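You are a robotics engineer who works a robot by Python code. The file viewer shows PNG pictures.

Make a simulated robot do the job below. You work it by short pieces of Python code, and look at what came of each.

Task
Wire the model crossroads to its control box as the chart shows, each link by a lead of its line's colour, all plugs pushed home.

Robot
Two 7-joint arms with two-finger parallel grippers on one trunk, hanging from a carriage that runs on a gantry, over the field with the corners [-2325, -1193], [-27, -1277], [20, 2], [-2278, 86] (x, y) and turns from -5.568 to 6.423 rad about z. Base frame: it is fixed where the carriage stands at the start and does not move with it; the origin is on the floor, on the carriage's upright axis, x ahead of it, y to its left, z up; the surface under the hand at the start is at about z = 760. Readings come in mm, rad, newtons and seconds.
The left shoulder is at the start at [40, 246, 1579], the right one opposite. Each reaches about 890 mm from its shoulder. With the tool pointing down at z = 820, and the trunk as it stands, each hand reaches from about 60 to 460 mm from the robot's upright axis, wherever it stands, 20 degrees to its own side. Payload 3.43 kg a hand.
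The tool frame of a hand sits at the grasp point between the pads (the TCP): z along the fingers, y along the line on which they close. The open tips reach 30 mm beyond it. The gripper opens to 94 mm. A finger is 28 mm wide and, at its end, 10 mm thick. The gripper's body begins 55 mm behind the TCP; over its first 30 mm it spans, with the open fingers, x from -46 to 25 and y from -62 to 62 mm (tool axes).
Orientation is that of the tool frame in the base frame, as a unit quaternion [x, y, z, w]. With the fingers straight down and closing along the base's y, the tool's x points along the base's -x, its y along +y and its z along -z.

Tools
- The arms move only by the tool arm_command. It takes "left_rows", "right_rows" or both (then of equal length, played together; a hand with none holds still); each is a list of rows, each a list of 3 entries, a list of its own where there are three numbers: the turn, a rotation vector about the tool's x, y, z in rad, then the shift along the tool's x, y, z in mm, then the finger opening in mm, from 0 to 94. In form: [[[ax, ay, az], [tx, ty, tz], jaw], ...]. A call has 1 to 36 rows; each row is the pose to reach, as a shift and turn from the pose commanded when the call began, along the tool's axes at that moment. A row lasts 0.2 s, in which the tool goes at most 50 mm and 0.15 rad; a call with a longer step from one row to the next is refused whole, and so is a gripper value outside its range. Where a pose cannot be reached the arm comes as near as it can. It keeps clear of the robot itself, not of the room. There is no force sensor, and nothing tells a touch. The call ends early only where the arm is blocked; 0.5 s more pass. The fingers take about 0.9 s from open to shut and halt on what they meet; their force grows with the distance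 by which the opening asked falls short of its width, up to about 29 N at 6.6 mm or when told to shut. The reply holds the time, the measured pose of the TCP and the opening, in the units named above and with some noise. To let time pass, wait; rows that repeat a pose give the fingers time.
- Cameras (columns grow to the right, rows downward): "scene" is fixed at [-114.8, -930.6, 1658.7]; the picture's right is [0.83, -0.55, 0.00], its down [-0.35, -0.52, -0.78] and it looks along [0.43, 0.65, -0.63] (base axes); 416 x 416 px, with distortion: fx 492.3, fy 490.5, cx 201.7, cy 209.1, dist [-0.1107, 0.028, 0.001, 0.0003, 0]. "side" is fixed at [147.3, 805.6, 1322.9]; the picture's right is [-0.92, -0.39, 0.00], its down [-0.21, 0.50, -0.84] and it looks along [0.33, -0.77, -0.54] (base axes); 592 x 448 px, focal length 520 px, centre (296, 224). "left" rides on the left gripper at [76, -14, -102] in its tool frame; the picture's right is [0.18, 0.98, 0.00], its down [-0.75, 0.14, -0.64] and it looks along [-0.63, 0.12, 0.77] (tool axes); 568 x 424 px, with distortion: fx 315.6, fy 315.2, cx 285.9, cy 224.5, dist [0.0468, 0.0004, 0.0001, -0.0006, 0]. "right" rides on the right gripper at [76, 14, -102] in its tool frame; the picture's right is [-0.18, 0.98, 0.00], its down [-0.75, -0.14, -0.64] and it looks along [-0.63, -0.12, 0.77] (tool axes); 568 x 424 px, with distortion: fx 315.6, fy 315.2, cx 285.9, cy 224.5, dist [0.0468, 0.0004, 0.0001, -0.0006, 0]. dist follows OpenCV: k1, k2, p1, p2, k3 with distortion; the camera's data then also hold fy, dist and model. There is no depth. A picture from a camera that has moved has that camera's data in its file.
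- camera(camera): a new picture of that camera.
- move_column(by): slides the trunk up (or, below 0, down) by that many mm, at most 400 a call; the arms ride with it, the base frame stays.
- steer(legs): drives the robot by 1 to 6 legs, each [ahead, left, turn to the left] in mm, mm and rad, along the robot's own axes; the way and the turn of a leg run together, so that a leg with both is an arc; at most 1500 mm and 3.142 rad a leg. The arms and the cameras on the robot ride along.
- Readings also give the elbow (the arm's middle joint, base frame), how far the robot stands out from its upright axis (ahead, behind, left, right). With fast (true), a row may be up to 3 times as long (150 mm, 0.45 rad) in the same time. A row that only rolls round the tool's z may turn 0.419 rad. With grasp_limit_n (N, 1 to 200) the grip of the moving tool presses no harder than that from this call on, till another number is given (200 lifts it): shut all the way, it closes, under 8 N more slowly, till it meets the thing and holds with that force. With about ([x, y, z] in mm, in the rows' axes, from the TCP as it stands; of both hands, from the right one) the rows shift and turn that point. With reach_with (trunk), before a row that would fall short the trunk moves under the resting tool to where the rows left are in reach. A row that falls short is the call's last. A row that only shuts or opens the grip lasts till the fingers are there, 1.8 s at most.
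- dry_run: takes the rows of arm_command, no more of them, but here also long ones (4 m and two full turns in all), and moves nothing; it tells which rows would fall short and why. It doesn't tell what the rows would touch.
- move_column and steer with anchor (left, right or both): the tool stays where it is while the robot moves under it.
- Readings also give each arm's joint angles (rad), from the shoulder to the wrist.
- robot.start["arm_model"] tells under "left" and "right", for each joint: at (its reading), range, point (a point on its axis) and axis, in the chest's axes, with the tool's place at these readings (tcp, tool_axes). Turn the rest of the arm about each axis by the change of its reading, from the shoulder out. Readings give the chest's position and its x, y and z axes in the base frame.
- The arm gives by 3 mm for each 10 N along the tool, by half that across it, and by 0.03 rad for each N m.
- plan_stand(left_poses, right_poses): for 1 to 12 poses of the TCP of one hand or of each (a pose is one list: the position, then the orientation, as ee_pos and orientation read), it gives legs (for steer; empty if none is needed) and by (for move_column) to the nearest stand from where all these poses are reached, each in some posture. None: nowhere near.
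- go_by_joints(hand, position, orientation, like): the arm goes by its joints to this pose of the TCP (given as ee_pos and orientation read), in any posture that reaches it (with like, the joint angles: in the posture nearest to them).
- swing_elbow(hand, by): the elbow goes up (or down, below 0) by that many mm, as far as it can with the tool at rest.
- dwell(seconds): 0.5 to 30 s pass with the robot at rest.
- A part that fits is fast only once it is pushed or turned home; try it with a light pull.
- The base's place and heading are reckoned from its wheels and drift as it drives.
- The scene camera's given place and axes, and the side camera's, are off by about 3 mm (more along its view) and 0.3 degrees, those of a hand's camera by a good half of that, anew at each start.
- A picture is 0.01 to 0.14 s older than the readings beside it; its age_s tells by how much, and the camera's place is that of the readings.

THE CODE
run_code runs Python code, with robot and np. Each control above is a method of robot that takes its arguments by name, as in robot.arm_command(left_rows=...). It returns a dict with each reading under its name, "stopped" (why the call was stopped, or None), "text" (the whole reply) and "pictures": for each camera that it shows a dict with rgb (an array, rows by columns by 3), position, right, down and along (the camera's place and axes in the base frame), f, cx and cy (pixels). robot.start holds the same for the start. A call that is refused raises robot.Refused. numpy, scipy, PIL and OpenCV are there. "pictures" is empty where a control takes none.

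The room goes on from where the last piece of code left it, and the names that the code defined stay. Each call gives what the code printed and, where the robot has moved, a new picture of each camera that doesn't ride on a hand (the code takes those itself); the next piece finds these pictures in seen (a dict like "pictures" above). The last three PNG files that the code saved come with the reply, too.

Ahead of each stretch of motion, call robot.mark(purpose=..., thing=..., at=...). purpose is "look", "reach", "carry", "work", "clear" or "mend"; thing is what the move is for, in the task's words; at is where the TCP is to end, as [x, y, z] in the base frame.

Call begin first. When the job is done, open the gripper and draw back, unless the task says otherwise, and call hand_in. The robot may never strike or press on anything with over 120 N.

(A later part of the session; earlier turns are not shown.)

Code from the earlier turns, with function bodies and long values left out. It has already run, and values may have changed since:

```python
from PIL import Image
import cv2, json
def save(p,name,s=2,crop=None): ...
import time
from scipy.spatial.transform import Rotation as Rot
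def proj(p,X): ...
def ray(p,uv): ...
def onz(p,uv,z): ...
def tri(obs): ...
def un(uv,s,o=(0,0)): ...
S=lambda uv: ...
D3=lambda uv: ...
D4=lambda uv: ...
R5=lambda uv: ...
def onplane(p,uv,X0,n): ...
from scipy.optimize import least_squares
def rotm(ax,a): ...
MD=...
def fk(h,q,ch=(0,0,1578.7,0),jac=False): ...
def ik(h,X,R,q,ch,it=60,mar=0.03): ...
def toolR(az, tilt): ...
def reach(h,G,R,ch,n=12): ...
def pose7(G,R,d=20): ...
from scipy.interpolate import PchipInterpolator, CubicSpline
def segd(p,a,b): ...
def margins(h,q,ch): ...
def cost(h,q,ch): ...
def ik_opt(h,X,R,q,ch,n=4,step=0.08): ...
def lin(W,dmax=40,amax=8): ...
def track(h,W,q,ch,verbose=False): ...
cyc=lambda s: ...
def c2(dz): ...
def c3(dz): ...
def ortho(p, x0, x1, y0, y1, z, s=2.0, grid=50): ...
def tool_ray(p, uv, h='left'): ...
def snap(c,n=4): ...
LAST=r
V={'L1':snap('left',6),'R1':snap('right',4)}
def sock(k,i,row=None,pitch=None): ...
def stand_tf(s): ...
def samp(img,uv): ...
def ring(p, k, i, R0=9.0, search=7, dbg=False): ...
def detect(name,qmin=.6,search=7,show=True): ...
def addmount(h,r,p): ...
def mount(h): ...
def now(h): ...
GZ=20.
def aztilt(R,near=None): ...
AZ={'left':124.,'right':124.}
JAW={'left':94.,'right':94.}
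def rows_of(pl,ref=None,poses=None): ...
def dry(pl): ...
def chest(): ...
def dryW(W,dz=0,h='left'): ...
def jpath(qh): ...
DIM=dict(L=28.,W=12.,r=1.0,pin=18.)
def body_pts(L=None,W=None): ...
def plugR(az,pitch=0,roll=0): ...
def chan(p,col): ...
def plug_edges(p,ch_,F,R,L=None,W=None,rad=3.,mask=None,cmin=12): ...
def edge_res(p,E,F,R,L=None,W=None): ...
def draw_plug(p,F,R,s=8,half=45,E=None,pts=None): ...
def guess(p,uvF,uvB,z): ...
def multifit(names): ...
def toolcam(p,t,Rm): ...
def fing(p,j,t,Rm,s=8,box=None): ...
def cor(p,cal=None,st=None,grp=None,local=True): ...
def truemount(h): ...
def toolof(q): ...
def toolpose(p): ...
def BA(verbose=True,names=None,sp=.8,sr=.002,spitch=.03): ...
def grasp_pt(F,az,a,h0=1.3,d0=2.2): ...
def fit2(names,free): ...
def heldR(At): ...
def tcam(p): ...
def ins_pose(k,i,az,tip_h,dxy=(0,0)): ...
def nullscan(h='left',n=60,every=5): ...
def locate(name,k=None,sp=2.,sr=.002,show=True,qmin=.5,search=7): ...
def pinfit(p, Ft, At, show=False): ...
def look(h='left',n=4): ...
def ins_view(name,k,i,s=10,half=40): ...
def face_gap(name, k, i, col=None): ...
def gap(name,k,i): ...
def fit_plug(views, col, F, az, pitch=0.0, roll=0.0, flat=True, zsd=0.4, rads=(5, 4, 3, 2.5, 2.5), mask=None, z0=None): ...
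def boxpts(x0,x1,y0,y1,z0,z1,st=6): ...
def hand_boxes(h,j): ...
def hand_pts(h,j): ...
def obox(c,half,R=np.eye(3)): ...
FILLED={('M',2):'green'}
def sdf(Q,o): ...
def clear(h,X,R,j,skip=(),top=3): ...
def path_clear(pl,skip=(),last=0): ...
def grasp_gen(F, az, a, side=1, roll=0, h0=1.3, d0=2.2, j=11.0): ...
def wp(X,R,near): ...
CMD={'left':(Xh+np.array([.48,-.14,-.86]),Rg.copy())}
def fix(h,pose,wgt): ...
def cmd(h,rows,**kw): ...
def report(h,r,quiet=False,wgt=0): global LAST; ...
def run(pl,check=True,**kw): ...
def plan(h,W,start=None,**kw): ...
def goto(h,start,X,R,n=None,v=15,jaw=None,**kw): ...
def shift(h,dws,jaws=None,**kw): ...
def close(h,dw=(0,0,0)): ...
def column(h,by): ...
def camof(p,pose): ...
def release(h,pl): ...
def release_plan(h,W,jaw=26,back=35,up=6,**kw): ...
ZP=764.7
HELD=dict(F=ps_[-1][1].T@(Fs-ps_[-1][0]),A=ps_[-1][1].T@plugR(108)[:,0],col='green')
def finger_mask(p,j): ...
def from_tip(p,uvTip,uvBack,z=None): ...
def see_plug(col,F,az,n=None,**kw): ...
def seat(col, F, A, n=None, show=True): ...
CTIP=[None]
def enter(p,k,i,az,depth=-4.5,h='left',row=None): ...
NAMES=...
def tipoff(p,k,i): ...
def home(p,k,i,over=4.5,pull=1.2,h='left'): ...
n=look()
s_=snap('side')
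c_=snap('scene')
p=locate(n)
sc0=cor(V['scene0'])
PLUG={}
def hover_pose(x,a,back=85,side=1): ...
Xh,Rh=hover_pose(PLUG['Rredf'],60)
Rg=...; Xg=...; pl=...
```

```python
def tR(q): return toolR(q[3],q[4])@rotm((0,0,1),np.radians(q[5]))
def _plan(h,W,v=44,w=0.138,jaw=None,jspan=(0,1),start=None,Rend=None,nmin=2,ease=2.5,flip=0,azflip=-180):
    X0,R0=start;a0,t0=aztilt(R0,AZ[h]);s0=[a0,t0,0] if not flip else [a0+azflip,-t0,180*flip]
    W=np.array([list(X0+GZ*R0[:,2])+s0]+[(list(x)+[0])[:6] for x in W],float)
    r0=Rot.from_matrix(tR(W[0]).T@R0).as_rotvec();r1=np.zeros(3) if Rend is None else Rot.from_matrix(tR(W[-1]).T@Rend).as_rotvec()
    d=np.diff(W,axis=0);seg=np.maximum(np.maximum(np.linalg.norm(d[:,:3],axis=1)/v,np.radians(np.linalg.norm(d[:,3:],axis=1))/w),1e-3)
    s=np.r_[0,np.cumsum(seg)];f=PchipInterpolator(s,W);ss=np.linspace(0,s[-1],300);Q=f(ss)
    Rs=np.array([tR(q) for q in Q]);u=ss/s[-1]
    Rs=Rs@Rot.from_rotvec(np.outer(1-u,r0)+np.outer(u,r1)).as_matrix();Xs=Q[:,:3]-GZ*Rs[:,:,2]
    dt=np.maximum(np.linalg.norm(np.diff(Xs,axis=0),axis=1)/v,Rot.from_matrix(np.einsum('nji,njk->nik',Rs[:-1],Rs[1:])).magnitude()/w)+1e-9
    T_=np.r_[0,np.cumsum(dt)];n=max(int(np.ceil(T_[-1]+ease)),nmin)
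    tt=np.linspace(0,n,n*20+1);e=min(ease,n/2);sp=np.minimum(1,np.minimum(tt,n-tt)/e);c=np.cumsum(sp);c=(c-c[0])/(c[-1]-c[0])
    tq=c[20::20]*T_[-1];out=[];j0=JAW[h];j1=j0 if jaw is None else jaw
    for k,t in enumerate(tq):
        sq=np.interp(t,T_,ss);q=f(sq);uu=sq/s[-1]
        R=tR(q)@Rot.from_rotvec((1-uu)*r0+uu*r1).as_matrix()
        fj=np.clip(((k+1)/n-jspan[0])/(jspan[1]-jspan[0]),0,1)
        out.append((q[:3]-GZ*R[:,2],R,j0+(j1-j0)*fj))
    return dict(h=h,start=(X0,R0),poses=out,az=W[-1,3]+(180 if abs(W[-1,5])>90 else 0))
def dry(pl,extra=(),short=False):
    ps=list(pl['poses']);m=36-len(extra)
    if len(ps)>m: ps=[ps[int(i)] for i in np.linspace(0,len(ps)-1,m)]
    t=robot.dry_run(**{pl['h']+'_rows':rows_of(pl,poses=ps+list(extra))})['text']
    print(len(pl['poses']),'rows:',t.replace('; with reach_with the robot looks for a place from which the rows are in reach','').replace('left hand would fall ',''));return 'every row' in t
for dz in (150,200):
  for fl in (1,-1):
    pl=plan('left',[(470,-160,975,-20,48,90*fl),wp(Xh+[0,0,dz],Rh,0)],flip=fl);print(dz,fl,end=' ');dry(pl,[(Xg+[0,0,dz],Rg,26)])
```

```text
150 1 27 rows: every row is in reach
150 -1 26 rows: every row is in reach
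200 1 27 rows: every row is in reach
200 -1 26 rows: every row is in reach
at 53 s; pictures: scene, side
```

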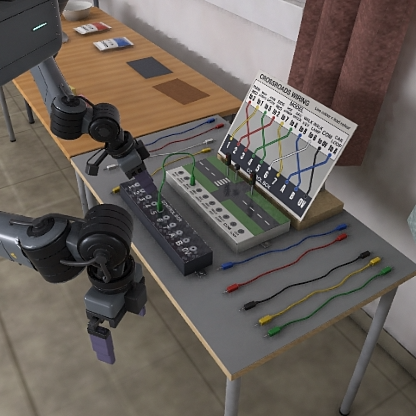

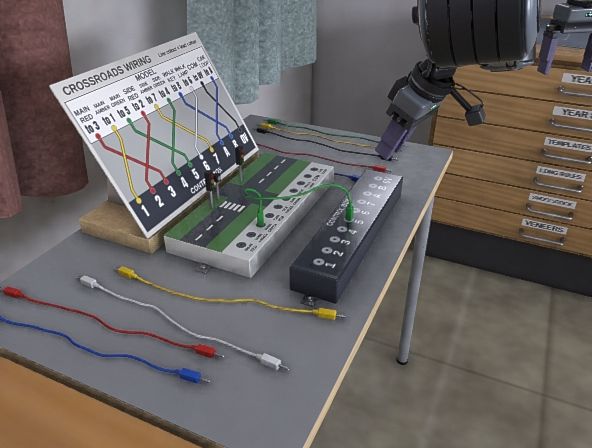

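```python
xr=PLUG['Rredn']
for a in (46,40):
  for dz in (80,110,140):
    Xh,Rh=hover_pose(xr,a);Xh2,Rh2=hover_pose(xr,a-6);Xg,Rg=grasp_gen(xr[:3],xr[3],a)
    pl=plan('left',[(390,-170,935,170,5),wp(Xh2+[0,0,dz],Rh2,180)]);print(a,dz,end=' ')
    ex=[(Xg+[0,0,dz],Rg,26)]+[(np.array(g_,float)-GZ*toolR(az_,t_)[:,2],toolR(az_,t_),0) for g_,az_,t_ in (((420,-300,900+dz),175,0),((430,-290,1020+dz-100),170,-44))]
    dry(pl,ex)
print(clear('left',Xg,Rg,26,skip=('table',)))
```

```text
46 80 11 rows: short: row 7 (row 7: the arm would meet the robot's body; short by 22.0 mm and 0.087 rad; another posture of the arm reaches the last pose)
46 110 11 rows: short: row 7, 9, 10, 11 (row 7: the arm would meet the robot's body; short by 23.0 mm and 0.087 rad; another posture of the arm reaches the last pose)
46 140 11 rows: short: row 7, 8, 9, 10, 11, 12, 13 (row 7: the arm would meet the robot's body; short by 24.0 mm and 0.087 rad; another posture of the arm reaches the last pose)
40 80 11 rows: short: row 8 (row 8: the arm would meet the robot's body; short by 33.0 mm and 0.122 rad; another posture of the arm reaches the last pose)
40 110 11 rows: short: row 8, 10, 11 (row 8: the arm would meet the robot's body; short by 23.0 mm and 0.07 rad; another posture of the arm reaches the last pose)
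40 140 11 rows: short: row 8, 9, 10, 11, 12, 13 (row 8: the arm would meet the robot's body; short by 28.0 mm and 0.087 rad; another posture of the arm reaches the last pose)
[(50.0, 'model'), (67.8, 'box'), (134.4, 'chart')]
at 53 s; pictures: scene, side
```

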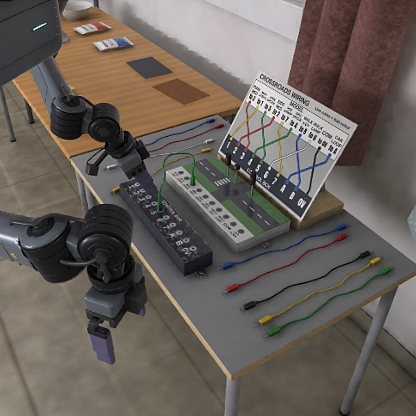

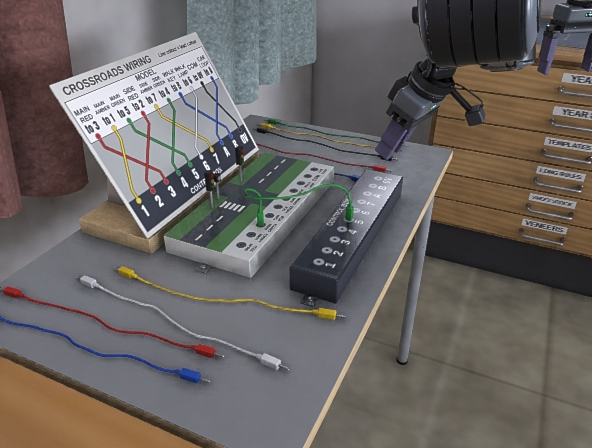

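```python
def P_(x,y,z,az,t,j=0): R=toolR(az,t);return (np.array([x,y,z],float)-GZ*R[:,2],R,j)
dz=85;Xg,Rg=grasp_gen(xr[:3],xr[3],45);Xh2,Rh2=hover_pose(xr,36,back=75)
for via in ([(410,-200,915,170,-12)],[(430,-230,915,170,-5)]):
    pl=plan('left',via+[wp(Xh2+[0,0,dz],Rh2,180)]);path_clear(pl)
    for azb in (180,200):
        ex=[(Xg+[0,0,dz],Rg,26),P_(440,-300,860+dz,175,-10),P_(440,-270,1014,160,-45),P_(410,50,1014,160,-45),P_(360,330,1000,170,-45),P_(360,330,900,azb,-45),P_(365,124,850,azb,-45),P_(365,124,825,azb,-45)]
        dry(pl,ex)
```

```text
clearance [(93.7, 'box', 5), (96.2, 'B4c', 0)]
14 rows: short: row 11, 18, 19, 20, 21, 22 (row 11: the arm would meet the robot's body; short by 4.0 mm and 0.052 rad; another posture of the arm reaches the last pose)
14 rows: short: row 11, 18, 19, 20, 21 (row 11: the arm would meet the robot's body; short by 4.0 mm and 0.052 rad; another posture of the arm reaches the last pose)
clearance [(96.1, 'box', 5), (96.2, 'B4c', 0)]
14 rows: short: row 12, 18, 19, 20, 21, 22 (row 12: the arm would meet the robot's body; short by 6.0 mm and 0.105 rad; another posture of the arm reaches the last pose)
14 rows: short: row 12, 18, 19, 20, 21 (row 12: the arm would meet the robot's body; short by 6.0 mm and 0.105 rad; another posture of the arm reaches the last pose)
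at 53 s; pictures: scene, side
```

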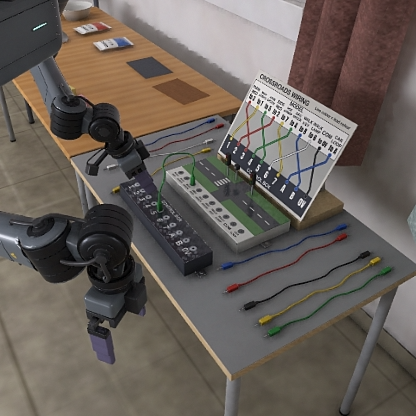

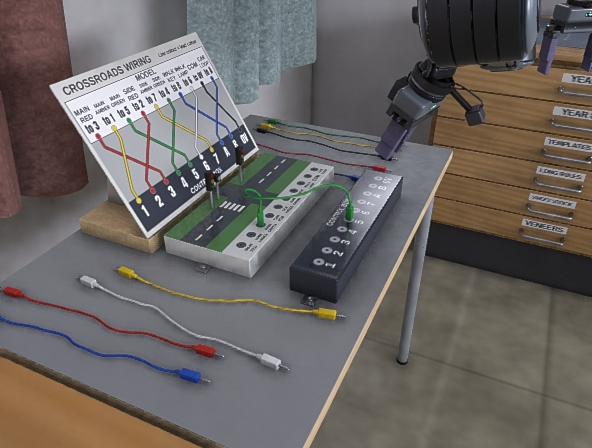

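```python
def margins(h,q,ch):
    m=MD[h];X,R,pts=fk(h,q,ch)
    cam=X+R@np.array([85,-14 if h=='left' else 14,-112])
    jm=np.minimum(q-m['rng'][:,0],m['rng'][:,1]-q)
    dc=(segd(cam,pts[3],pts[4])-62)/80
    a=np.array([ch[0],ch[1],ch[2]-120.]);b=a+[0,0,700]
    de=(min(segd(pts[3],a,b),segd((pts[3]+pts[4])/2,a,b)+10,segd((pts[1]+pts[3])/2,a,b)+10)-190)/150
    dw=(segd(pts[5],a,b)-190)/150
    return np.r_[jm,dc,de,dw,(pts[3][2]-880)/150]
def best(h,w,ch,seeds):
    R=toolR(w[3],w[4]);X=np.array(w[:3],float)-GZ*R[:,2];b=(-9,None)
    for q0 in seeds:
        q,e=ik_opt(h,X,R,q0,ch,n=14,step=.12);m=margins(h,q,ch).min() if e<1 else -e
        if m>b[0] or b[1] is None:b=(m,q)
    return b
sL=[[0.82,0.88,-1.88,1,-0.88,0.41,-0.73],[0.4,1.2,-1.3,1.24,0.3,-0.69,-1.4]];sR=[[.3,.1,-.4,1.5,0,-.8,0],[.6,0,-1,1.5,0,-1.4,-.8]]
t=time.time()
for by,hd in ((-40,-55),(-40,-30),(-100,-35),(-100,-20),(-160,-35),(-160,-20),(-160,-5),(-220,-20)):
    C_=lambda z:(13,by,z,np.radians(hd));f_=lambda L:' '.join('%5.2f'%max(b[0],-9) for b in L)
    print(by,hd,'pick',f_([best('left',w,C_(1100),sL) for w in((830,430,778,0,60),(750,-468,778,0,60),(755,-397,778,-6,60))]),
      '| hold',f_([best('left',w,C_(1520),sL) for w in((480,-200,1250,0,55),(620,50,1230,0,55))]),
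      '| catch',f_([best('right',(385,-200,905,az,-45),C_(1520),sR) for az in(160,210)]))
    for z in (1320,1420):
        print('      z',z,'model',f_([best('left',(535,y,822,a,-29),C_(z),sL) for y,a in((154,0),(46,0),(-62,0),(-170,0),(-170,25))]),'| box',f_([best('right',(362,y,828,a,-45),C_(z),sR) for y,a in((160,200),(124,200),(52,190),(-56,185),(-164,180))]))
print(time.time()-t)
```

```text
-40 -55 pick  0.59  0.69  0.66 | hold  0.00  0.00 | catch  0.32  0.43
      z 1320 model  0.56  0.41  0.44  0.45  0.61 | box -0.00  0.10  0.20  0.38  0.55
      z 1420 model  0.67  0.61  0.58  0.57  0.73 | box -9.00  0.00  0.14  0.33  0.48
-40 -30 pick  0.94 -9.00  0.18 | hold  0.04  0.21 | catch  0.59  0.84
      z 1320 model  0.30  0.35  0.37  0.25  0.52 | box  0.09  0.20  0.31  0.56  0.65
      z 1420 model  0.39  0.40  0.28  0.19  0.36 | box  0.01  0.13  0.27  0.51  0.73
-100 -35 pick  0.87  0.23  0.67 | hold  0.08  0.12 | catch  0.40  0.67
      z 1320 model  0.29  0.33  0.39  0.39  0.55 | box -9.00  0.00  0.11  0.36  0.61
      z 1420 model  0.46  0.47  0.44  0.30  0.57 | box -9.00 -9.00  0.06  0.32  0.55
-100 -20 pick  1.00 -9.00  0.15 | hold  0.06  0.29 | catch  0.55  0.87
      z 1320 model  0.25  0.31  0.31  0.05  0.46 | box -4.03  0.09  0.21  0.45  0.48
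      z 1420 model  0.29  0.24 -1.56 -9.00  0.31 | box -9.00  0.00  0.15  0.43  0.67
-160 -35 pick  0.83  0.57  0.76 | hold  0.03  0.11 | catch  0.25  0.56
      z 1320 model  0.26  0.31  0.37  0.40  0.51 | box -9.00 -9.00 -9.00  0.20  0.44
      z 1420 model  0.44  0.44  0.45  0.44  0.59 | box -9.00 -9.00 -9.00  0.16  0.41
-160 -20 pick  0.75 -9.00  0.45 | hold  0.08  0.26 | catch  0.39  0.75
      z 1320 model  0.24  0.29  0.32  0.26  0.47 | box -9.00 -9.00  0.03  0.28  0.38
      z 1420 model  0.21  0.26  0.15 -9.00  0.38 | box -9.00 -9.00 -9.00  0.25  0.51
-160 -5 pick -2.85 -9.00 -9.00 | hold  0.20  0.46 | catch  0.50  0.91
      z 1320 model -2.36  0.01 -9.00 -9.00  0.07 | box -9.00  0.04  0.17  0.42  0.43
      z 1420 model -9.00  0.17 -9.00 -9.00 -9.00 | box -9.00 -9.00  0.09  0.37  0.45
-220 -20 pick -2.61  0.34  0.65 | hold  0.08  0.27 | catch  0.23  0.61
      z 1320 model  0.21  0.25  0.31  0.31  0.46 | box -9.00 -9.00 -9.00  0.12  0.37
      z 1420 model  0.05  0.28  0.25  0.00  0.40 | box -9.00 -9.00 -9.00  0.06  0.34
12.027607679367065
at 53 s; pictures: none, as the robot has not moved
```

```python
p7=cor(V['L7']);Fq,azq=from_tip(p7,un((262,171),2),un((375,266),2));xy,_=fit_plug([p7,cor(V['side0'])],'yellow',Fq,azq,zsd=.05,rads=(3,2,2));xy[3]%=360;PLUG['Lyellown']=xy
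for a in (38,42,46):print(a,clear('left',*grasp_gen(xy[:3],xy[3],a),24,skip=('table',)))
Xg,Rg=grasp_gen(xy[:3],xy[3],42);Xh,Rh=hover_pose(xy,34,back=70)
for via in ([(335,110,930,175,-15),(365,205,890,186,10)],[(340,150,925,170,-15)],[(350,170,920,160,-5)]):
    pl=plan('left',via+[wp(Xh,Rh,180)],jaw=24);path_clear(pl);dry(pl,[(Xg,Rg,24),P_(345,225,830,190,20),P_(366,165,860,190,-48),P_(366,158,826,190,-48)])
```

```text
tip to back 43.6
yellow F [326.85 223.68 764.7 ] az/pitch/roll [-170.28    0.05   -0.06] rms 0.50 [64, 24]
38 [(7.7, 'box'), (59.4, 'model'), (123.3, 'M2c')]
42 [(8.0, 'box'), (53.7, 'model'), (120.3, 'M2c')]
46 [(6.3, 'box'), (48.1, 'model'), (117.6, 'M2')]
clearance [(31.8, 'box', 12), (71.3, 'table', 12), (92.7, 'B4c', 2), (97.2, 'model', 12)]
13 rows: every row is in reach
clearance [(31.8, 'box', 13), (71.3, 'table', 13), (93.2, 'B4c', 1), (97.2, 'model', 13)]
14 rows: every row is in reach
clearance [(31.8, 'box', 13), (71.3, 'table', 13), (91.9, 'B4c', 2), (97.2, 'model', 13)]
14 rows: every row is in reach
at 53 s; pictures: scene, side
```

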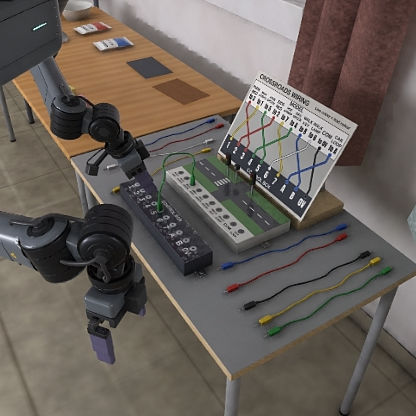

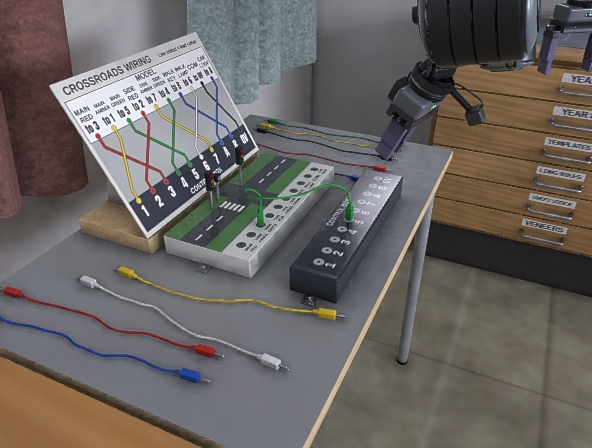

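```python
def hover_look(col,x,h='left',rads=(7,5,3,2.5,2.5),pnp=True,flat=True,zsd=.05):
    n=look(h);L=detect(n,show=False,qmin=.7)
    if pnp and len(L)>=3:
        p=locate(n);print('pnp-cmd',toolof(p)[0]-CMD[h][0]);fix(h,toolof(p),.5)
    p=camof(V[n],CMD[h]);x,E=fit_plug([p],col,np.array(x[:3],float),x[3],zsd=zsd,rads=rads,mask=finger_mask(V[n],JAW[h]),flat=flat)
    a=draw_plug(p,x[:3],plugR(*x[3:]),s=6,half=53,E=E[0]);b=cv2.resize(V[n]['rgb'],None,fx=1.5,fy=1.5,interpolation=cv2.INTER_CUBIC)
    save(np.hstack([a,b]),'a.png',1);return n,x
pl=plan('left',[(335,110,930,175,-15),(365,205,890,186,10),wp(Xh,Rh,180)],jaw=24)
robot.mark(purpose='reach',thing='yellow lead, near plug',at=[float(a) for a in Xg])
run(pl);n,xy=hover_look('yellow',xy)
```

```text
13 rows: every row is in reach
t=56.2 G [384. 234. 844.] az 190.0 tilt 34.0 jaw 24.2 q [-0.61  1.25 -0.67  1.41 -0.63  0.37  2.44] chest 1484.3 read-cmd [-0.1  0.8 -2.8] [ 0.  -0.   0.2]
yellow F [325.98 225.05 764.7 ] az/pitch/roll [188.98   0.01   6.15] rms 0.27 [54]
at 56 s; pictures: scene, side, a.png
```

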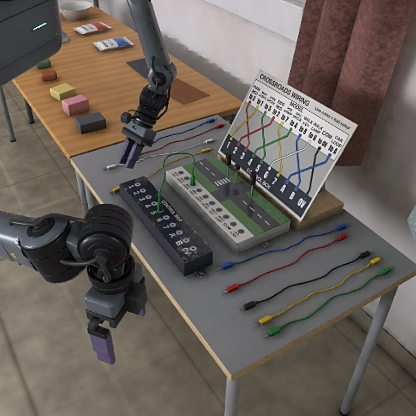

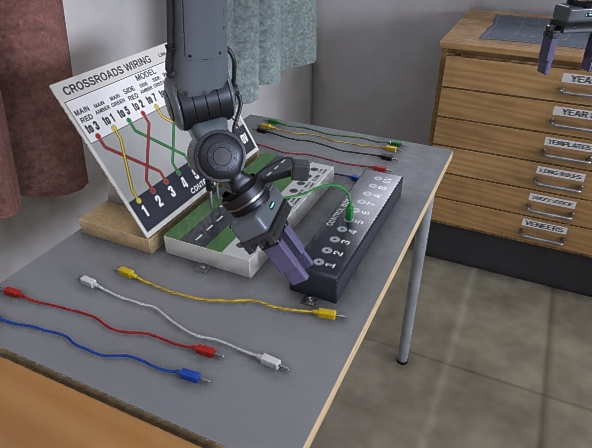

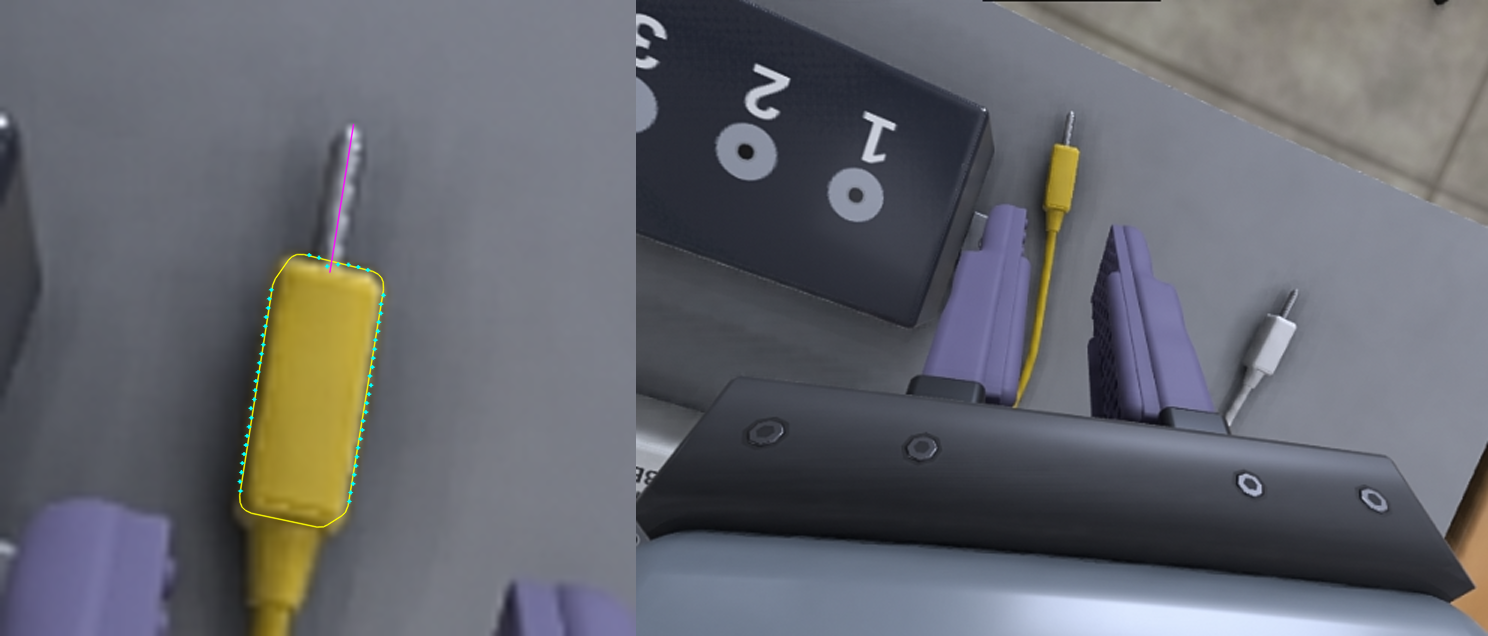

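```python
def fit_plug(views,col,F,az,pitch=0.,roll=0.,flat=True,zsd=.4,rads=(5,4,3,2.5,2.5),mask=None,z0=None,quiet=False):
    C=[chan(p,col) for p in views];z0=F[2] if z0 is None else z0;x=np.r_[F,az,pitch,roll,0.]
    for rad in rads:
        E=[plug_edges(p,c,x[:3],plugR(*x[3:6]),rad=rad,mask=(mask[j] if isinstance(mask,list) else mask) if p['cam'] in('left','right') else None) for j,(p,c) in enumerate(zip(views,C))]
        def f(x):
            e=np.concatenate([edge_res(p,e,x[:3],plugR(*x[3:6]))+x[6] for p,e in zip(views,E)])/.3;e=e/(1+e*e)**.25
            return np.r_[e/2,(x[2]-z0)/zsd,(x[4]-pitch)/(.05 if flat else 15),(x[5]-roll)/(.05 if flat else 15),x[6]/.3,(x[:2]-F[:2])/20]
        s=least_squares(f,x);x=s.x
    if not quiet:print(col,'F',x[:3],'az/pitch/roll',x[3:6],'bias %.2f'%x[6],'rms %.2f'%(np.sqrt(np.mean(s.fun[:-6]**2))*.6),[len(e) for e in E])
    return x[:6],E
def hover_look(col,x,h='left',rads=(7,5,3,2.5,2.5),pnp=True,flat=True,zsd=.05,n=None):
    n=n or look(h);L=detect(n,show=False,qmin=.7)
    if pnp and len(L)>=2:
        p=locate(n,qmin=.7);print('pnp-cmd',toolof(p)[0]-CMD[h][0]);fix(h,toolof(p),.6)
    p=camof(V[n],CMD[h]);x,E=fit_plug([p],col,np.array(x[:3],float),x[3],zsd=zsd,rads=rads,mask=finger_mask(V[n],JAW[h]),flat=flat)
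    a=draw_plug(p,x[:3],plugR(*x[3:]),s=6,half=53,E=E[0]);b=cv2.resize(V[n]['rgb'],None,fx=1.5,fy=1.5,interpolation=cv2.INTER_CUBIC)
    save(np.hstack([a,b]),'a.png',1);return n,x
def descend(col,x,a,h='left',h0=1.2,d0=2.0,daz=0,skip=('table',),jaw=None):
    Xg,Rg=grasp_gen(x[:3],x[3]+daz,a,h0=h0,d0=d0);w_=wp(Xg,Rg,AZ[h]);G=np.array(w_[:3]);X0,R0=CMD[h];G0=X0+GZ*R0[:,2]
    pl=plan(h,[(*(G+(G0-G)*.2+[0,0,2]),w_[3],w_[4]-1),w_],Rend=Rg,v=26,jaw=jaw);path_clear(pl,skip=skip);run(pl)
    n=look(h);p=camof(V[n],CMD[h]);x2,E=fit_plug([p],col,np.array(x[:3]),x[3],zsd=.05,mask=finger_mask(V[n],JAW[h]),rads=(6,4,3,2.5,2.5))
    Xt,Rt=CMD[h];print('in tool F',Rt.T@(x2[:3]-Xt),'A',Rt.T@plugR(*x2[3:])[:,0]);global IMG;IMG=draw_plug(p,x2[:3],plugR(*x2[3:]),s=5,half=60,E=E[0]);save(IMG,'a.png',1);return x2
def grip(col,x,h='left',d0=2.0):
    Xt,Rt=CMD[h];u=np.cross(Rt[:,1],[0,0,1.]);u*=np.sign(u@plugR(x[3])[:,0]);u/=np.linalg.norm(u)
    Cc=x[:3]-plugR(x[3])[:,0]*18;lat=np.clip((Cc-Xt)@Rt[:,1],-4,4);fw=np.clip((Cc+18*u-(Xt+Rt@[14,0,30]))@u-d0,-3,3)
    close(h,Rt[:,1]*lat+u*fw);Xt,Rt=CMD[h];n=seat(col,Rt.T@(Cc+18*u-Xt),Rt.T@u,h=h);return n
def seat(col,F,A,n=None,h='left'):
    n=n or look(h);q=tcam(V[n]);C=chan(V[n],col);m=finger_mask(V[n],11.);A=np.array(A,float);A[1]=0;A/=np.linalg.norm(A);F=np.array(F,float);F[1]=0
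    pose=lambda x:(F+A*x[0]+[0,x[1],0],heldR((A+[0,x[2],0])/np.linalg.norm(A+[0,x[2],0])))
    x=np.zeros(3)
    for rad in(6,4,2.5,2.5):
        E=plug_edges(q,C,*pose(x),rad=rad,mask=m)
        x=least_squares(lambda x:np.r_[edge_res(q,E,*pose(x)),x[0]/3,(x[1]+.1)/.15,x[2]/.01],x,loss='soft_l1',f_scale=.3).x
    Fh,Rh=pose(x);HELD.update(F=Fh,A=Rh[:,0],col=col);print('seat',x,HELD,'tip corner behind face %.1f'%((Fh-[14,0,30])@Rh[:,0]))
    save(np.hstack([IMG,draw_plug(q,Fh,Rh,s=5,half=60,E=E)]),'a.png',1);return n
n,xy=hover_look('yellow',xy,n=n)
xy=descend('yellow',xy,44,jaw=22)
```

```text
L26 B0 B1  corr [-0.35 -0.61  1.82] [-0.02  0.   -0.01] rms 0.01
pnp-cmd [-0.46  0.06 -0.4 ]
yellow F [326.24 225.03 764.7 ] az/pitch/roll [189.   0.   0.] bias 0.59 rms 0.16 [54]
clearance [(7.3, 'box', 5), (51.2, 'model', 5)]
6 rows: every row is in reach
t=58.0 G [343. 227. 777.] az 189.1 tilt 43.9 jaw 22.0 q [-0.21  0.93 -0.95  0.87 -0.92  0.52  2.13] chest 1484.3 read-cmd [-2.2 -1.1 -0.5] [-0.3 -0.2  0.1]
yellow F [325.91 225.1  764.7 ] az/pitch/roll [189.05   0.     0.  ] bias 0.07 rms 0.24 [74]
in tool F [ 5.01  0.3  41.97] A [ 0.72 -0.    0.69]
at 58 s; pictures: scene, side, a.png
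```

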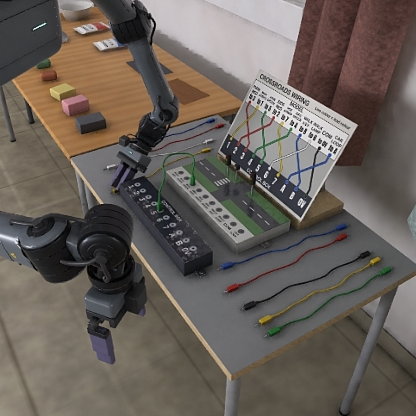

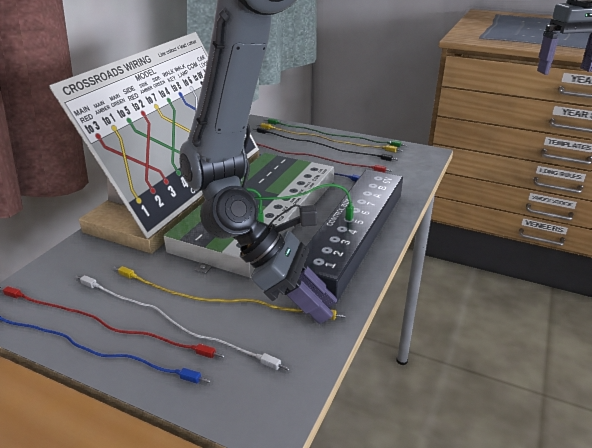

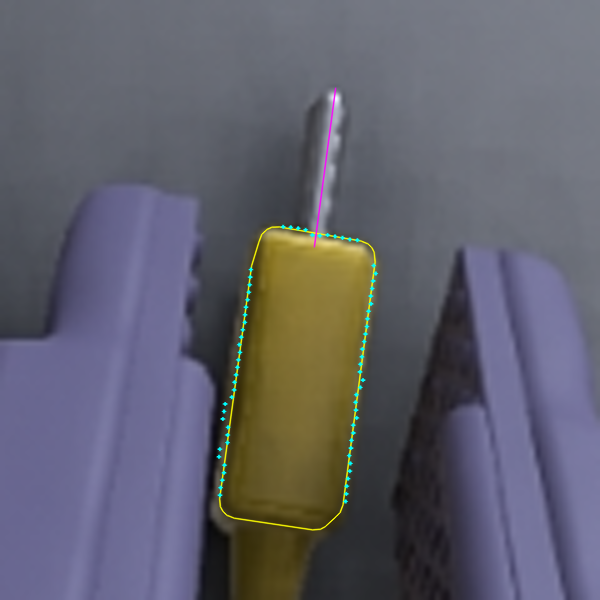

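```python
def carry(k,i,az,via,tip=12,h='left',**kw):
    X,R,w=ins_pose(k,i,az,tip);pl=plan(h,list(via)+[w],Rend=R,**kw);path_clear(pl)
    robot.mark(purpose='carry',thing='%s lead to %s'%(HELD['col'],NAMES[k][i]),at=[float(a) for a in X])
    if not dry(pl,[(X-[0,0,tip+21],R,0)]):raise RuntimeError('out of reach')
    run(pl,check=False);return over(k,i,h)
def over(k,i,h='left'):
    n=look(h);p=locate(n,k=k);print('pnp-cmd',toolof(p)[0]-CMD[h][0]);a=ins_view(n,k,i,s=7);save(a,'a.png',1);return n,p
def Gc(h='left'):return CMD[h][0]+GZ*CMD[h][1][:,2]
grip('yellow',xy);save(np.array(Image.open('a.png')),'b.png',1)
assert 10<LAST['left_grip_width']<12
n,p=carry('B',0,188,[(362,230,822,189,27),(378,200,870,188,-20)])
```

```text
t=58.8 G [345. 228. 777.] az 189.0 tilt 43.9 jaw 11.0 q [-0.21  0.93 -0.95  0.87 -0.92  0.52  2.12] chest 1484.4 read-cmd [0.3 0.2 0.2] [-0.1 -0.1  0. ]
seat [ 0.28 -0.1   0.  ] {'F': array([ 5.32, -0.1 , 42.27]), 'A': array([0.72, 0.  , 0.69]), 'col': 'yellow'} tip corner behind face 2.3
clearance [(6.2, 'table', 0), (12.0, 'box', 0), (55.7, 'model', 0)]
14 rows: every row is in reach
t=62.1 G [369. 158. 855.] az 188.0 tilt -46.0 jaw 11.0 q [-0.73  0.58 -0.88  1.63  1.42 -0.67  1.13] chest 1484.3 read-cmd [ 1.3 -0.1 -1.2] [0.1 0.  0. ]
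L29 B0 B1 B2 B3  corr [-1.04  0.78  1.65] [0.05 0.   0.11] rms 0.15
pnp-cmd [-0.01  0.66  0.72]
tip - socket [ 0.23  0.84 12.5 ] lean deg [-0.01  0.18]
at 62 s; pictures: scene, side, b.png, a.png
```

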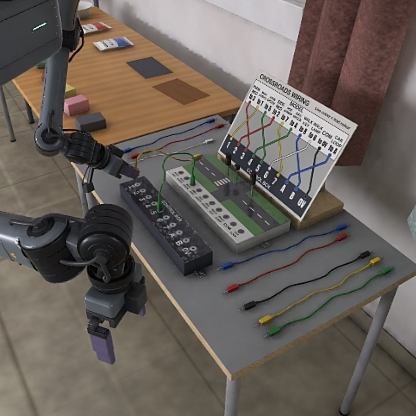

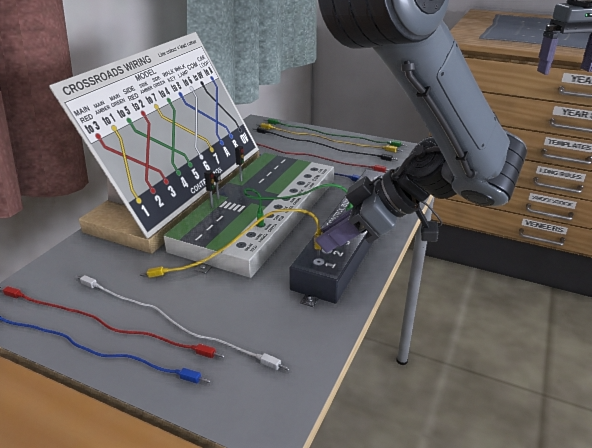

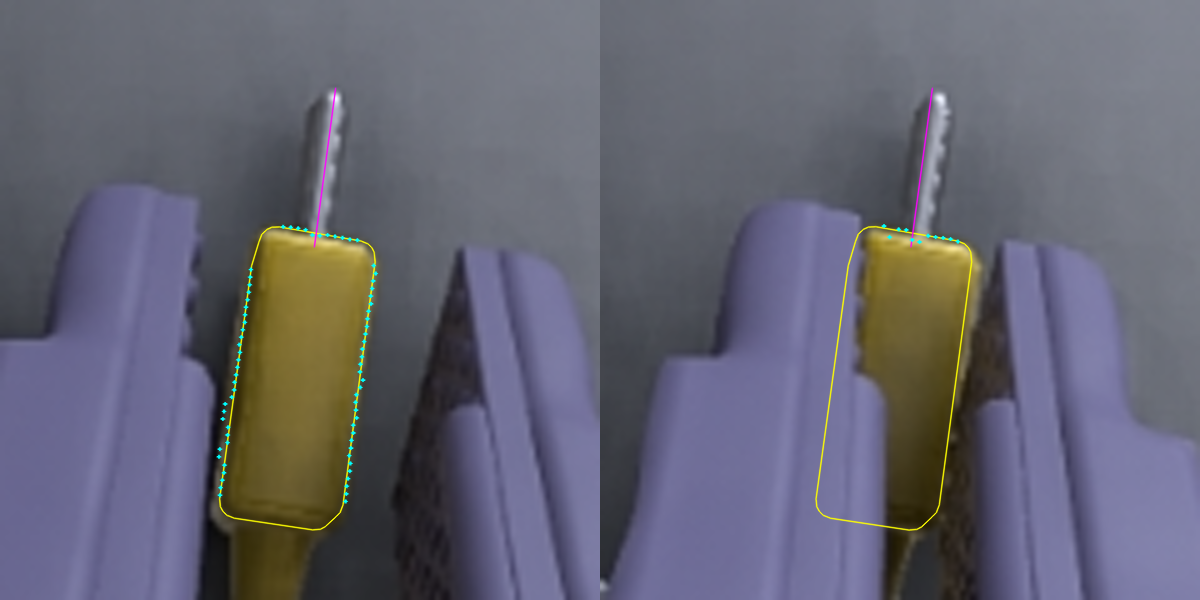

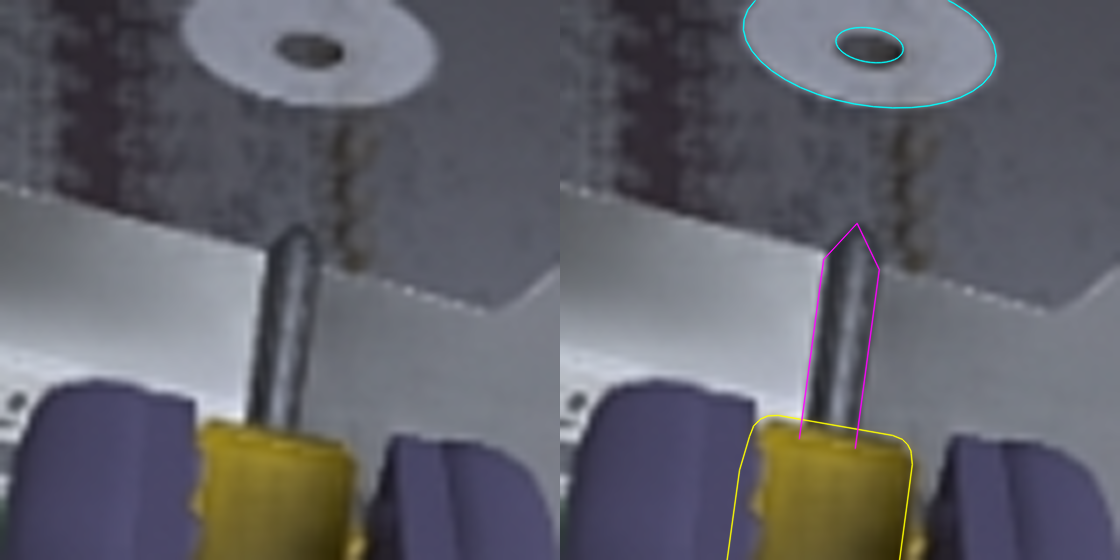

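```python
def insert(p,k,i,az,h='left'):
    n,p=enter(p,k,i,az,h=h);a=np.array(Image.open('a.png'))[:,:560];e=tipoff(p,k,i)
    if e[2]>-3.0 or np.linalg.norm(e[:2])>2.2:print('CHECK ENTRY');return n,p
    n,p=home(p,k,i,h=h);save(np.hstack([a,np.array(Image.open('a.png'))]),'a.png',.8);return n,p
HELD['F'][1]+=.2
n,p=insert(p,'B',0,188)
s_=snap('side');save(s_,'b.png',4,(110,160,370,330))
```

```text
t=63.3 G [368. 158. 841.] az 188.1 tilt -45.9 jaw 11.0 q [-0.78  0.5  -0.75  1.59  1.3  -0.58  1.14] chest 1484.3 read-cmd [-0.1 -0.1  1. ] [-0.3  0.1  0.1]
L30 B0 B1 B2 B3  corr [-0.61  0.66 -0.45] [-0.07  0.    0.1 ] rms 0.17
tip - socket [-0.05  0.01 -3.31] lean deg [ 0.05 -0.24]
t=64.8 G [369. 160. 828.] az 188.1 tilt -46.6 jaw 11.0 q [-0.78  0.44 -0.69  1.52  1.25 -0.52  1.15] chest 1484.6 read-cmd [0.5 1.7 4.1] [-0.2 -0.6  0.1]
L31 B1 B2  corr [ 0.13 -1.47 -0.11] [-0.01  0.    0.  ] rms 0.01
tip - socket [  1.1   -0.23 -16.74] lean deg [ 0.59 -0.3 ]
profile -1.5:56,50,24 -1.2:63,58,37 -0.9:67,63,47 -0.6:64,61,48 -0.3:63,59,46 0.0:69,64,47 0.3:77,70,45 0.6:81,73,36 0.9:90,80,32 1.2:97,85,29 1.5:95,83,22 1.8:97,85,24
t=65.7 G [369. 159. 827.] az 187.8 tilt -46.0 jaw 11.0 q [-0.79  0.45 -0.68  1.54  1.24 -0.53  1.14] chest 1484.1 read-cmd [ 0.7  0.6 -1.7] [-0.   0.1 -0.1]
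L32 B1 B2 B3  corr [-0.01 -0.32  1.07] [-0.   -0.   -0.08] rms 0.14
tip - socket [  0.61  -0.19 -16.51] lean deg [-0.05 -0.1 ]
profile -1.5:59,52,26 -1.2:67,61,40 -0.9:69,65,49 -0.6:66,62,50 -0.3:62,59,47 0.0:64,60,46 0.3:74,69,48 0.6:83,75,43 0.9:90,81,36 1.2:102,90,34 1.5:105,92,29 1.8:103,90,24
rose under the pull 0.23
at 66 s; pictures: scene, side, a.png, b.png
```

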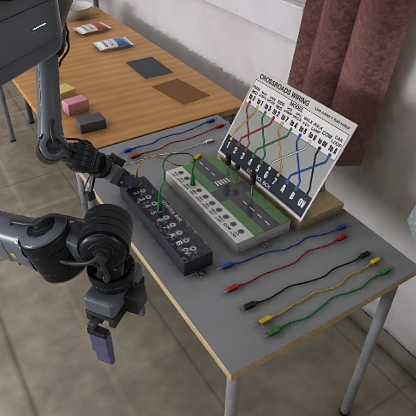

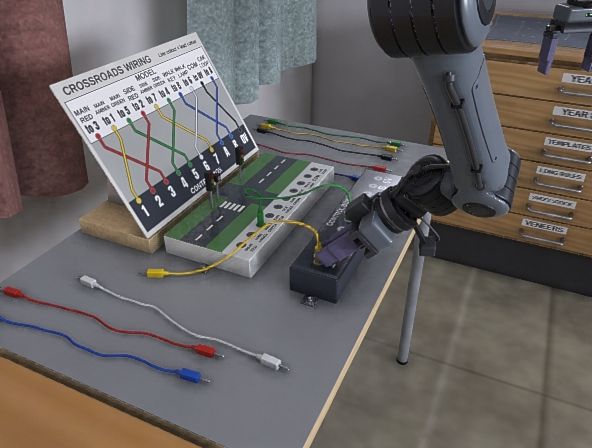

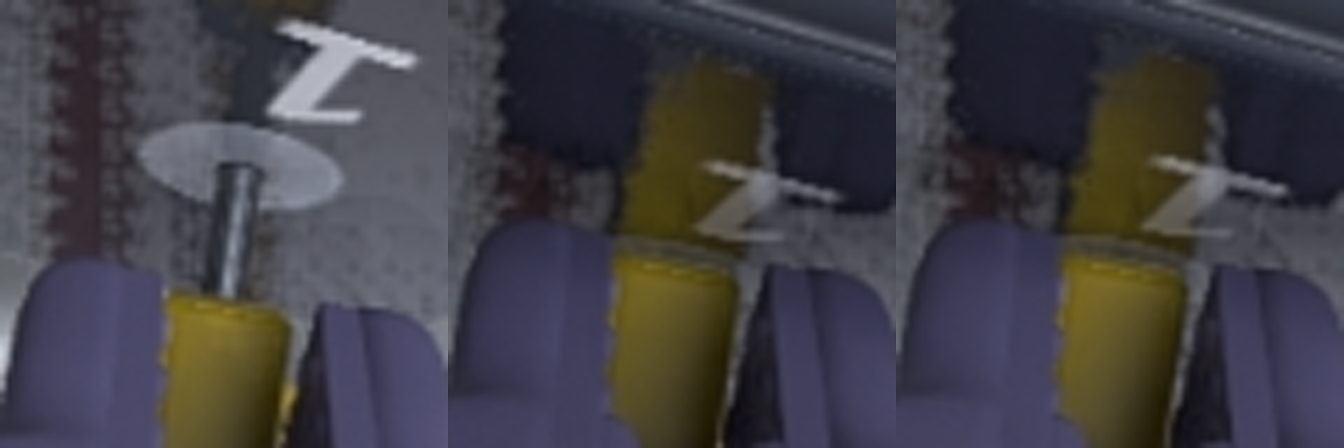

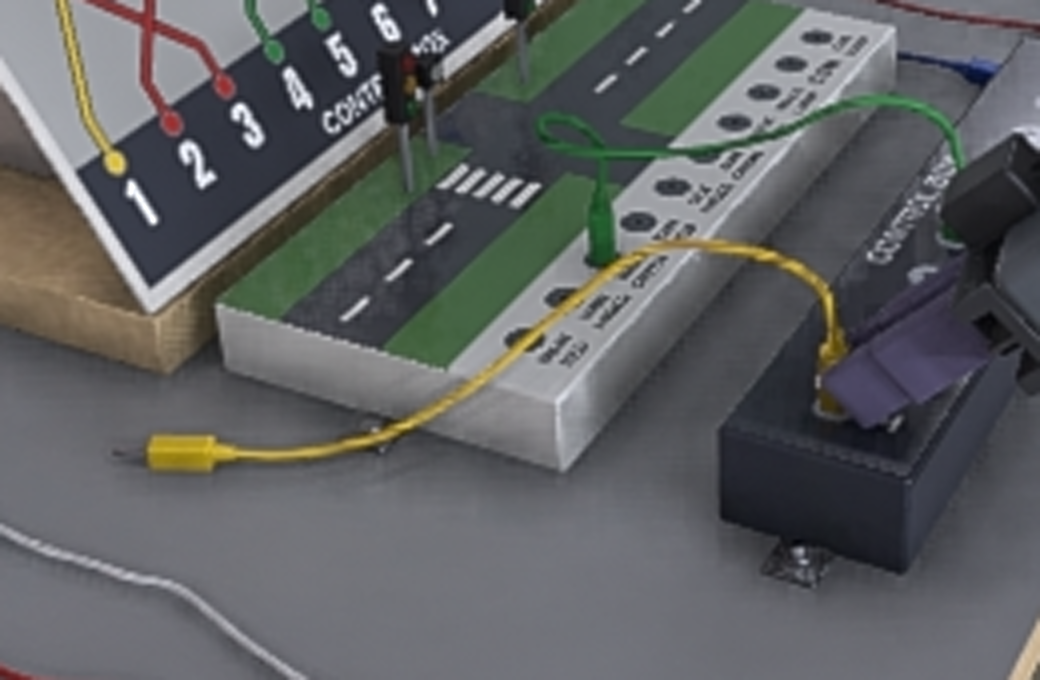

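```python
ps=cor(s_);Fq,azq=guess(ps,un((148,453),4,(110,160)),un((214,453),4,(110,160)),ZP);xy,_=fit_plug([ps,cor(snap('scene'))],'yellow',Fq,azq,zsd=.05,rads=(3,2,2))
for daz in (0,-8):
    for a in (38,42,46,50):print(daz,a,clear('left',*grasp_gen(xy[:3],xy[3]+daz,a),24,skip=('table',),top=2),end=' | ')
    print()
a=42;Xg,Rg=grasp_gen(xy[:3],xy[3]-4,a);Xh,Rh=hover_pose(xy-[0,0,0,4,0,0],36,back=65);Xh=Xh+[0,8,10]
HELD0=dict(HELD);HELD.update(F=Rg.T@(xy[:3]-Xg),A=Rg.T@plugR(xy[3]-4)[:,0])
for az in (0,20,40,60):
    X,R,w=ins_pose('M',1,az,-16);print(az,clear('left',X,R,18,skip=('model',)))
X,R,w=ins_pose('M',1,30,-20);HELD.update(HELD0)
pl=release_plan('left',[(390,270,925,130,-10),(500,275,900,65,18),wp(Xh,Rh,20)],back=36,up=10,jaw=24);path_clear(pl,skip=('B0',))
dry(pl,[(Xg,Rg,24),P_(630,240,850,20,10),P_(570,150,860,30,-45),(X,R,0)])
```

```text
yellow F [661.66 251.16 764.7 ] az/pitch/roll [20.29  0.    0.  ] bias -0.07 rms 0.21 [22, 10]
0 38 [(14.7, 'model'), (45.9, 'stand')] | 0 42 [(8.8, 'model'), (45.9, 'stand')] | 0 46 [(2.7, 'model'), (45.9, 'stand')] | 0 50 [(-0.9, 'model'), (45.9, 'stand')] | 
-8 38 [(17.8, 'model'), (47.3, 'stand')] | -8 42 [(13.0, 'model'), (47.3, 'stand')] | -8 46 [(7.9, 'model'), (47.3, 'stand')] | -8 50 [(2.7, 'model'), (47.3, 'stand')] | 
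0 [(-1.4, 'post1'), (2.6, 'chart'), (11.9, 'M2')]
20 [(11.5, 'M2'), (15.0, 'M2c'), (15.3, 'chart')]
40 [(13.5, 'M2'), (17.6, 'M2c'), (42.3, 'table')]
60 [(18.6, 'M2'), (23.0, 'M2c'), (42.3, 'table')]
clearance [(10.2, 'box', 0), (52.6, 'model', 27), (59.8, 'table', 0), (92.0, 'chart', 27)]
28 rows: every row is in reach
at 66 s; pictures: scene, side
```

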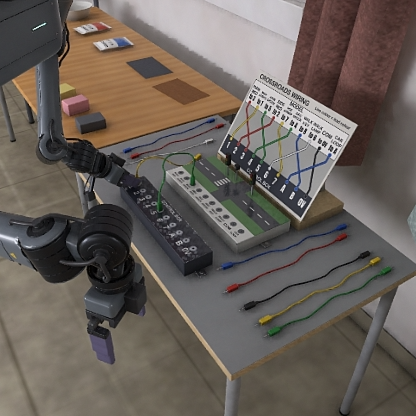

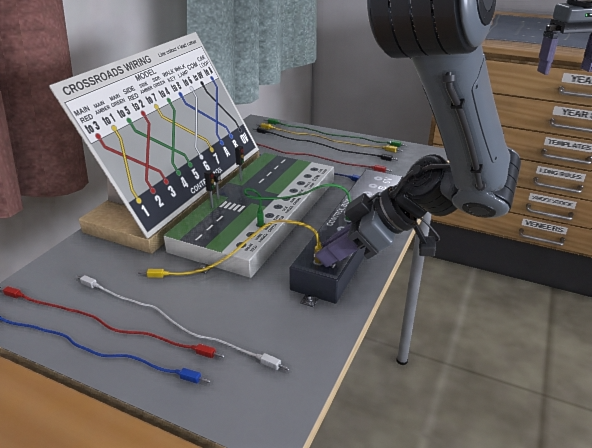

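```python
robot.mark(purpose='reach',thing='yellow lead, second plug',at=[float(a) for a in Xg])
release('left',pl);n,xy=hover_look('yellow',xy)
```

```text
28 rows: every row is in reach
t=72.6 G [605. 243. 849.] az 16.5 tilt 36.1 jaw 24.0 q [-0.5   1.3  -0.95  1.53  0.26 -0.75 -0.62] chest 1486.1 read-cmd [-1.3 -0.4 -2. ] [-0.1 -0.1  0.2]
yellow F [660.78 251.39 764.7 ] az/pitch/roll [23.13  0.    0.  ] bias 0.73 rms 0.22 [52]
at 73 s; pictures: scene, side, a.png
```

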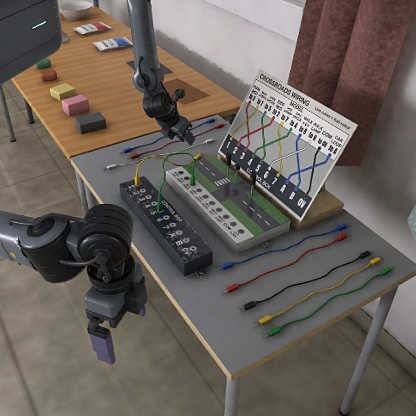

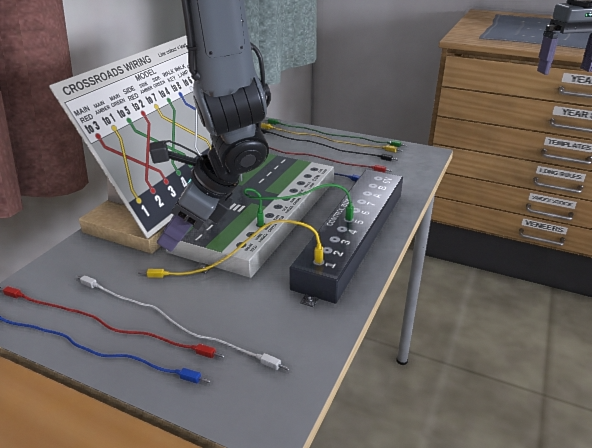

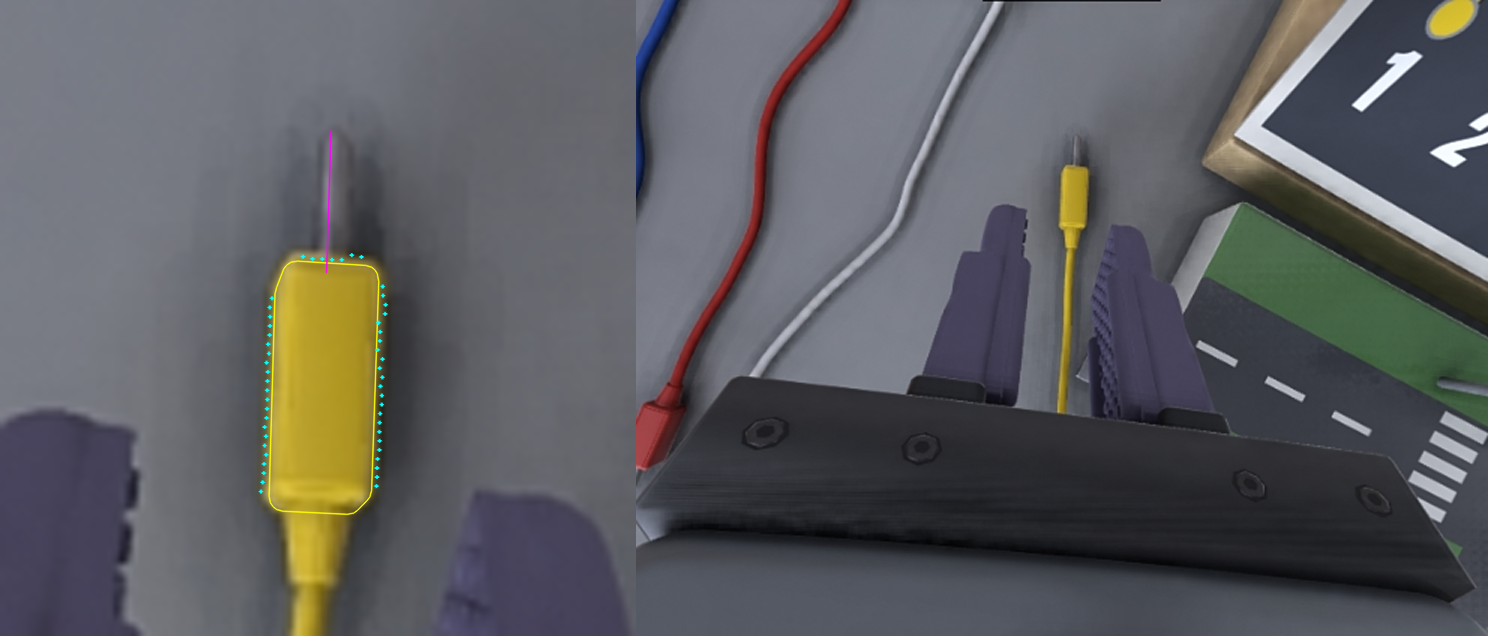

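```python
CMD['left']=(CMD['left'][0]+np.array([.26,.08,.4]),CMD['left'][1])
def run(pl,check=True,**kw):
    h=pl['h']
    if check and not dry(pl): raise RuntimeError('out of reach')
    ps=pl['poses'];ref=pl['start']
    for k in range(0,len(ps),36):
        r=cmd(h,rows_of(pl,ref,ps[k:k+36]),**kw);ref=ps[min(k+35,len(ps)-1)][:2]
        if r['bad']:report(h,r);raise RuntimeError('short')
    AZ[h]=pl['az'];report(h,r,wgt=.06);return r
xy[:3]+=[.26,.08,0]
xy=descend('yellow',xy,43,daz=-6,jaw=22)
```

```text
clearance [(9.0, 'model', 5), (47.9, 'stand', 5), (50.0, 'chart', 4)]
6 rows: every row is in reach
t=74.4 G [644. 243. 777.] az 16.9 tilt 43.0 jaw 21.9 q [-0.3   0.98 -0.99  1.07  0.33 -0.66 -0.8 ] chest 1486.1 read-cmd [ 1.5 -2.5 -0.4] [ 0.1  0.  -0.2]
yellow F [660.9  252.87 764.7 ] az/pitch/roll [21.85  0.   -0.  ] bias -0.14 rms 0.28 [74]
in tool F [ 5.68 -1.56 42.21] A [ 0.73 -0.08  0.68]
at 74 s; pictures: scene, side, a.png
```

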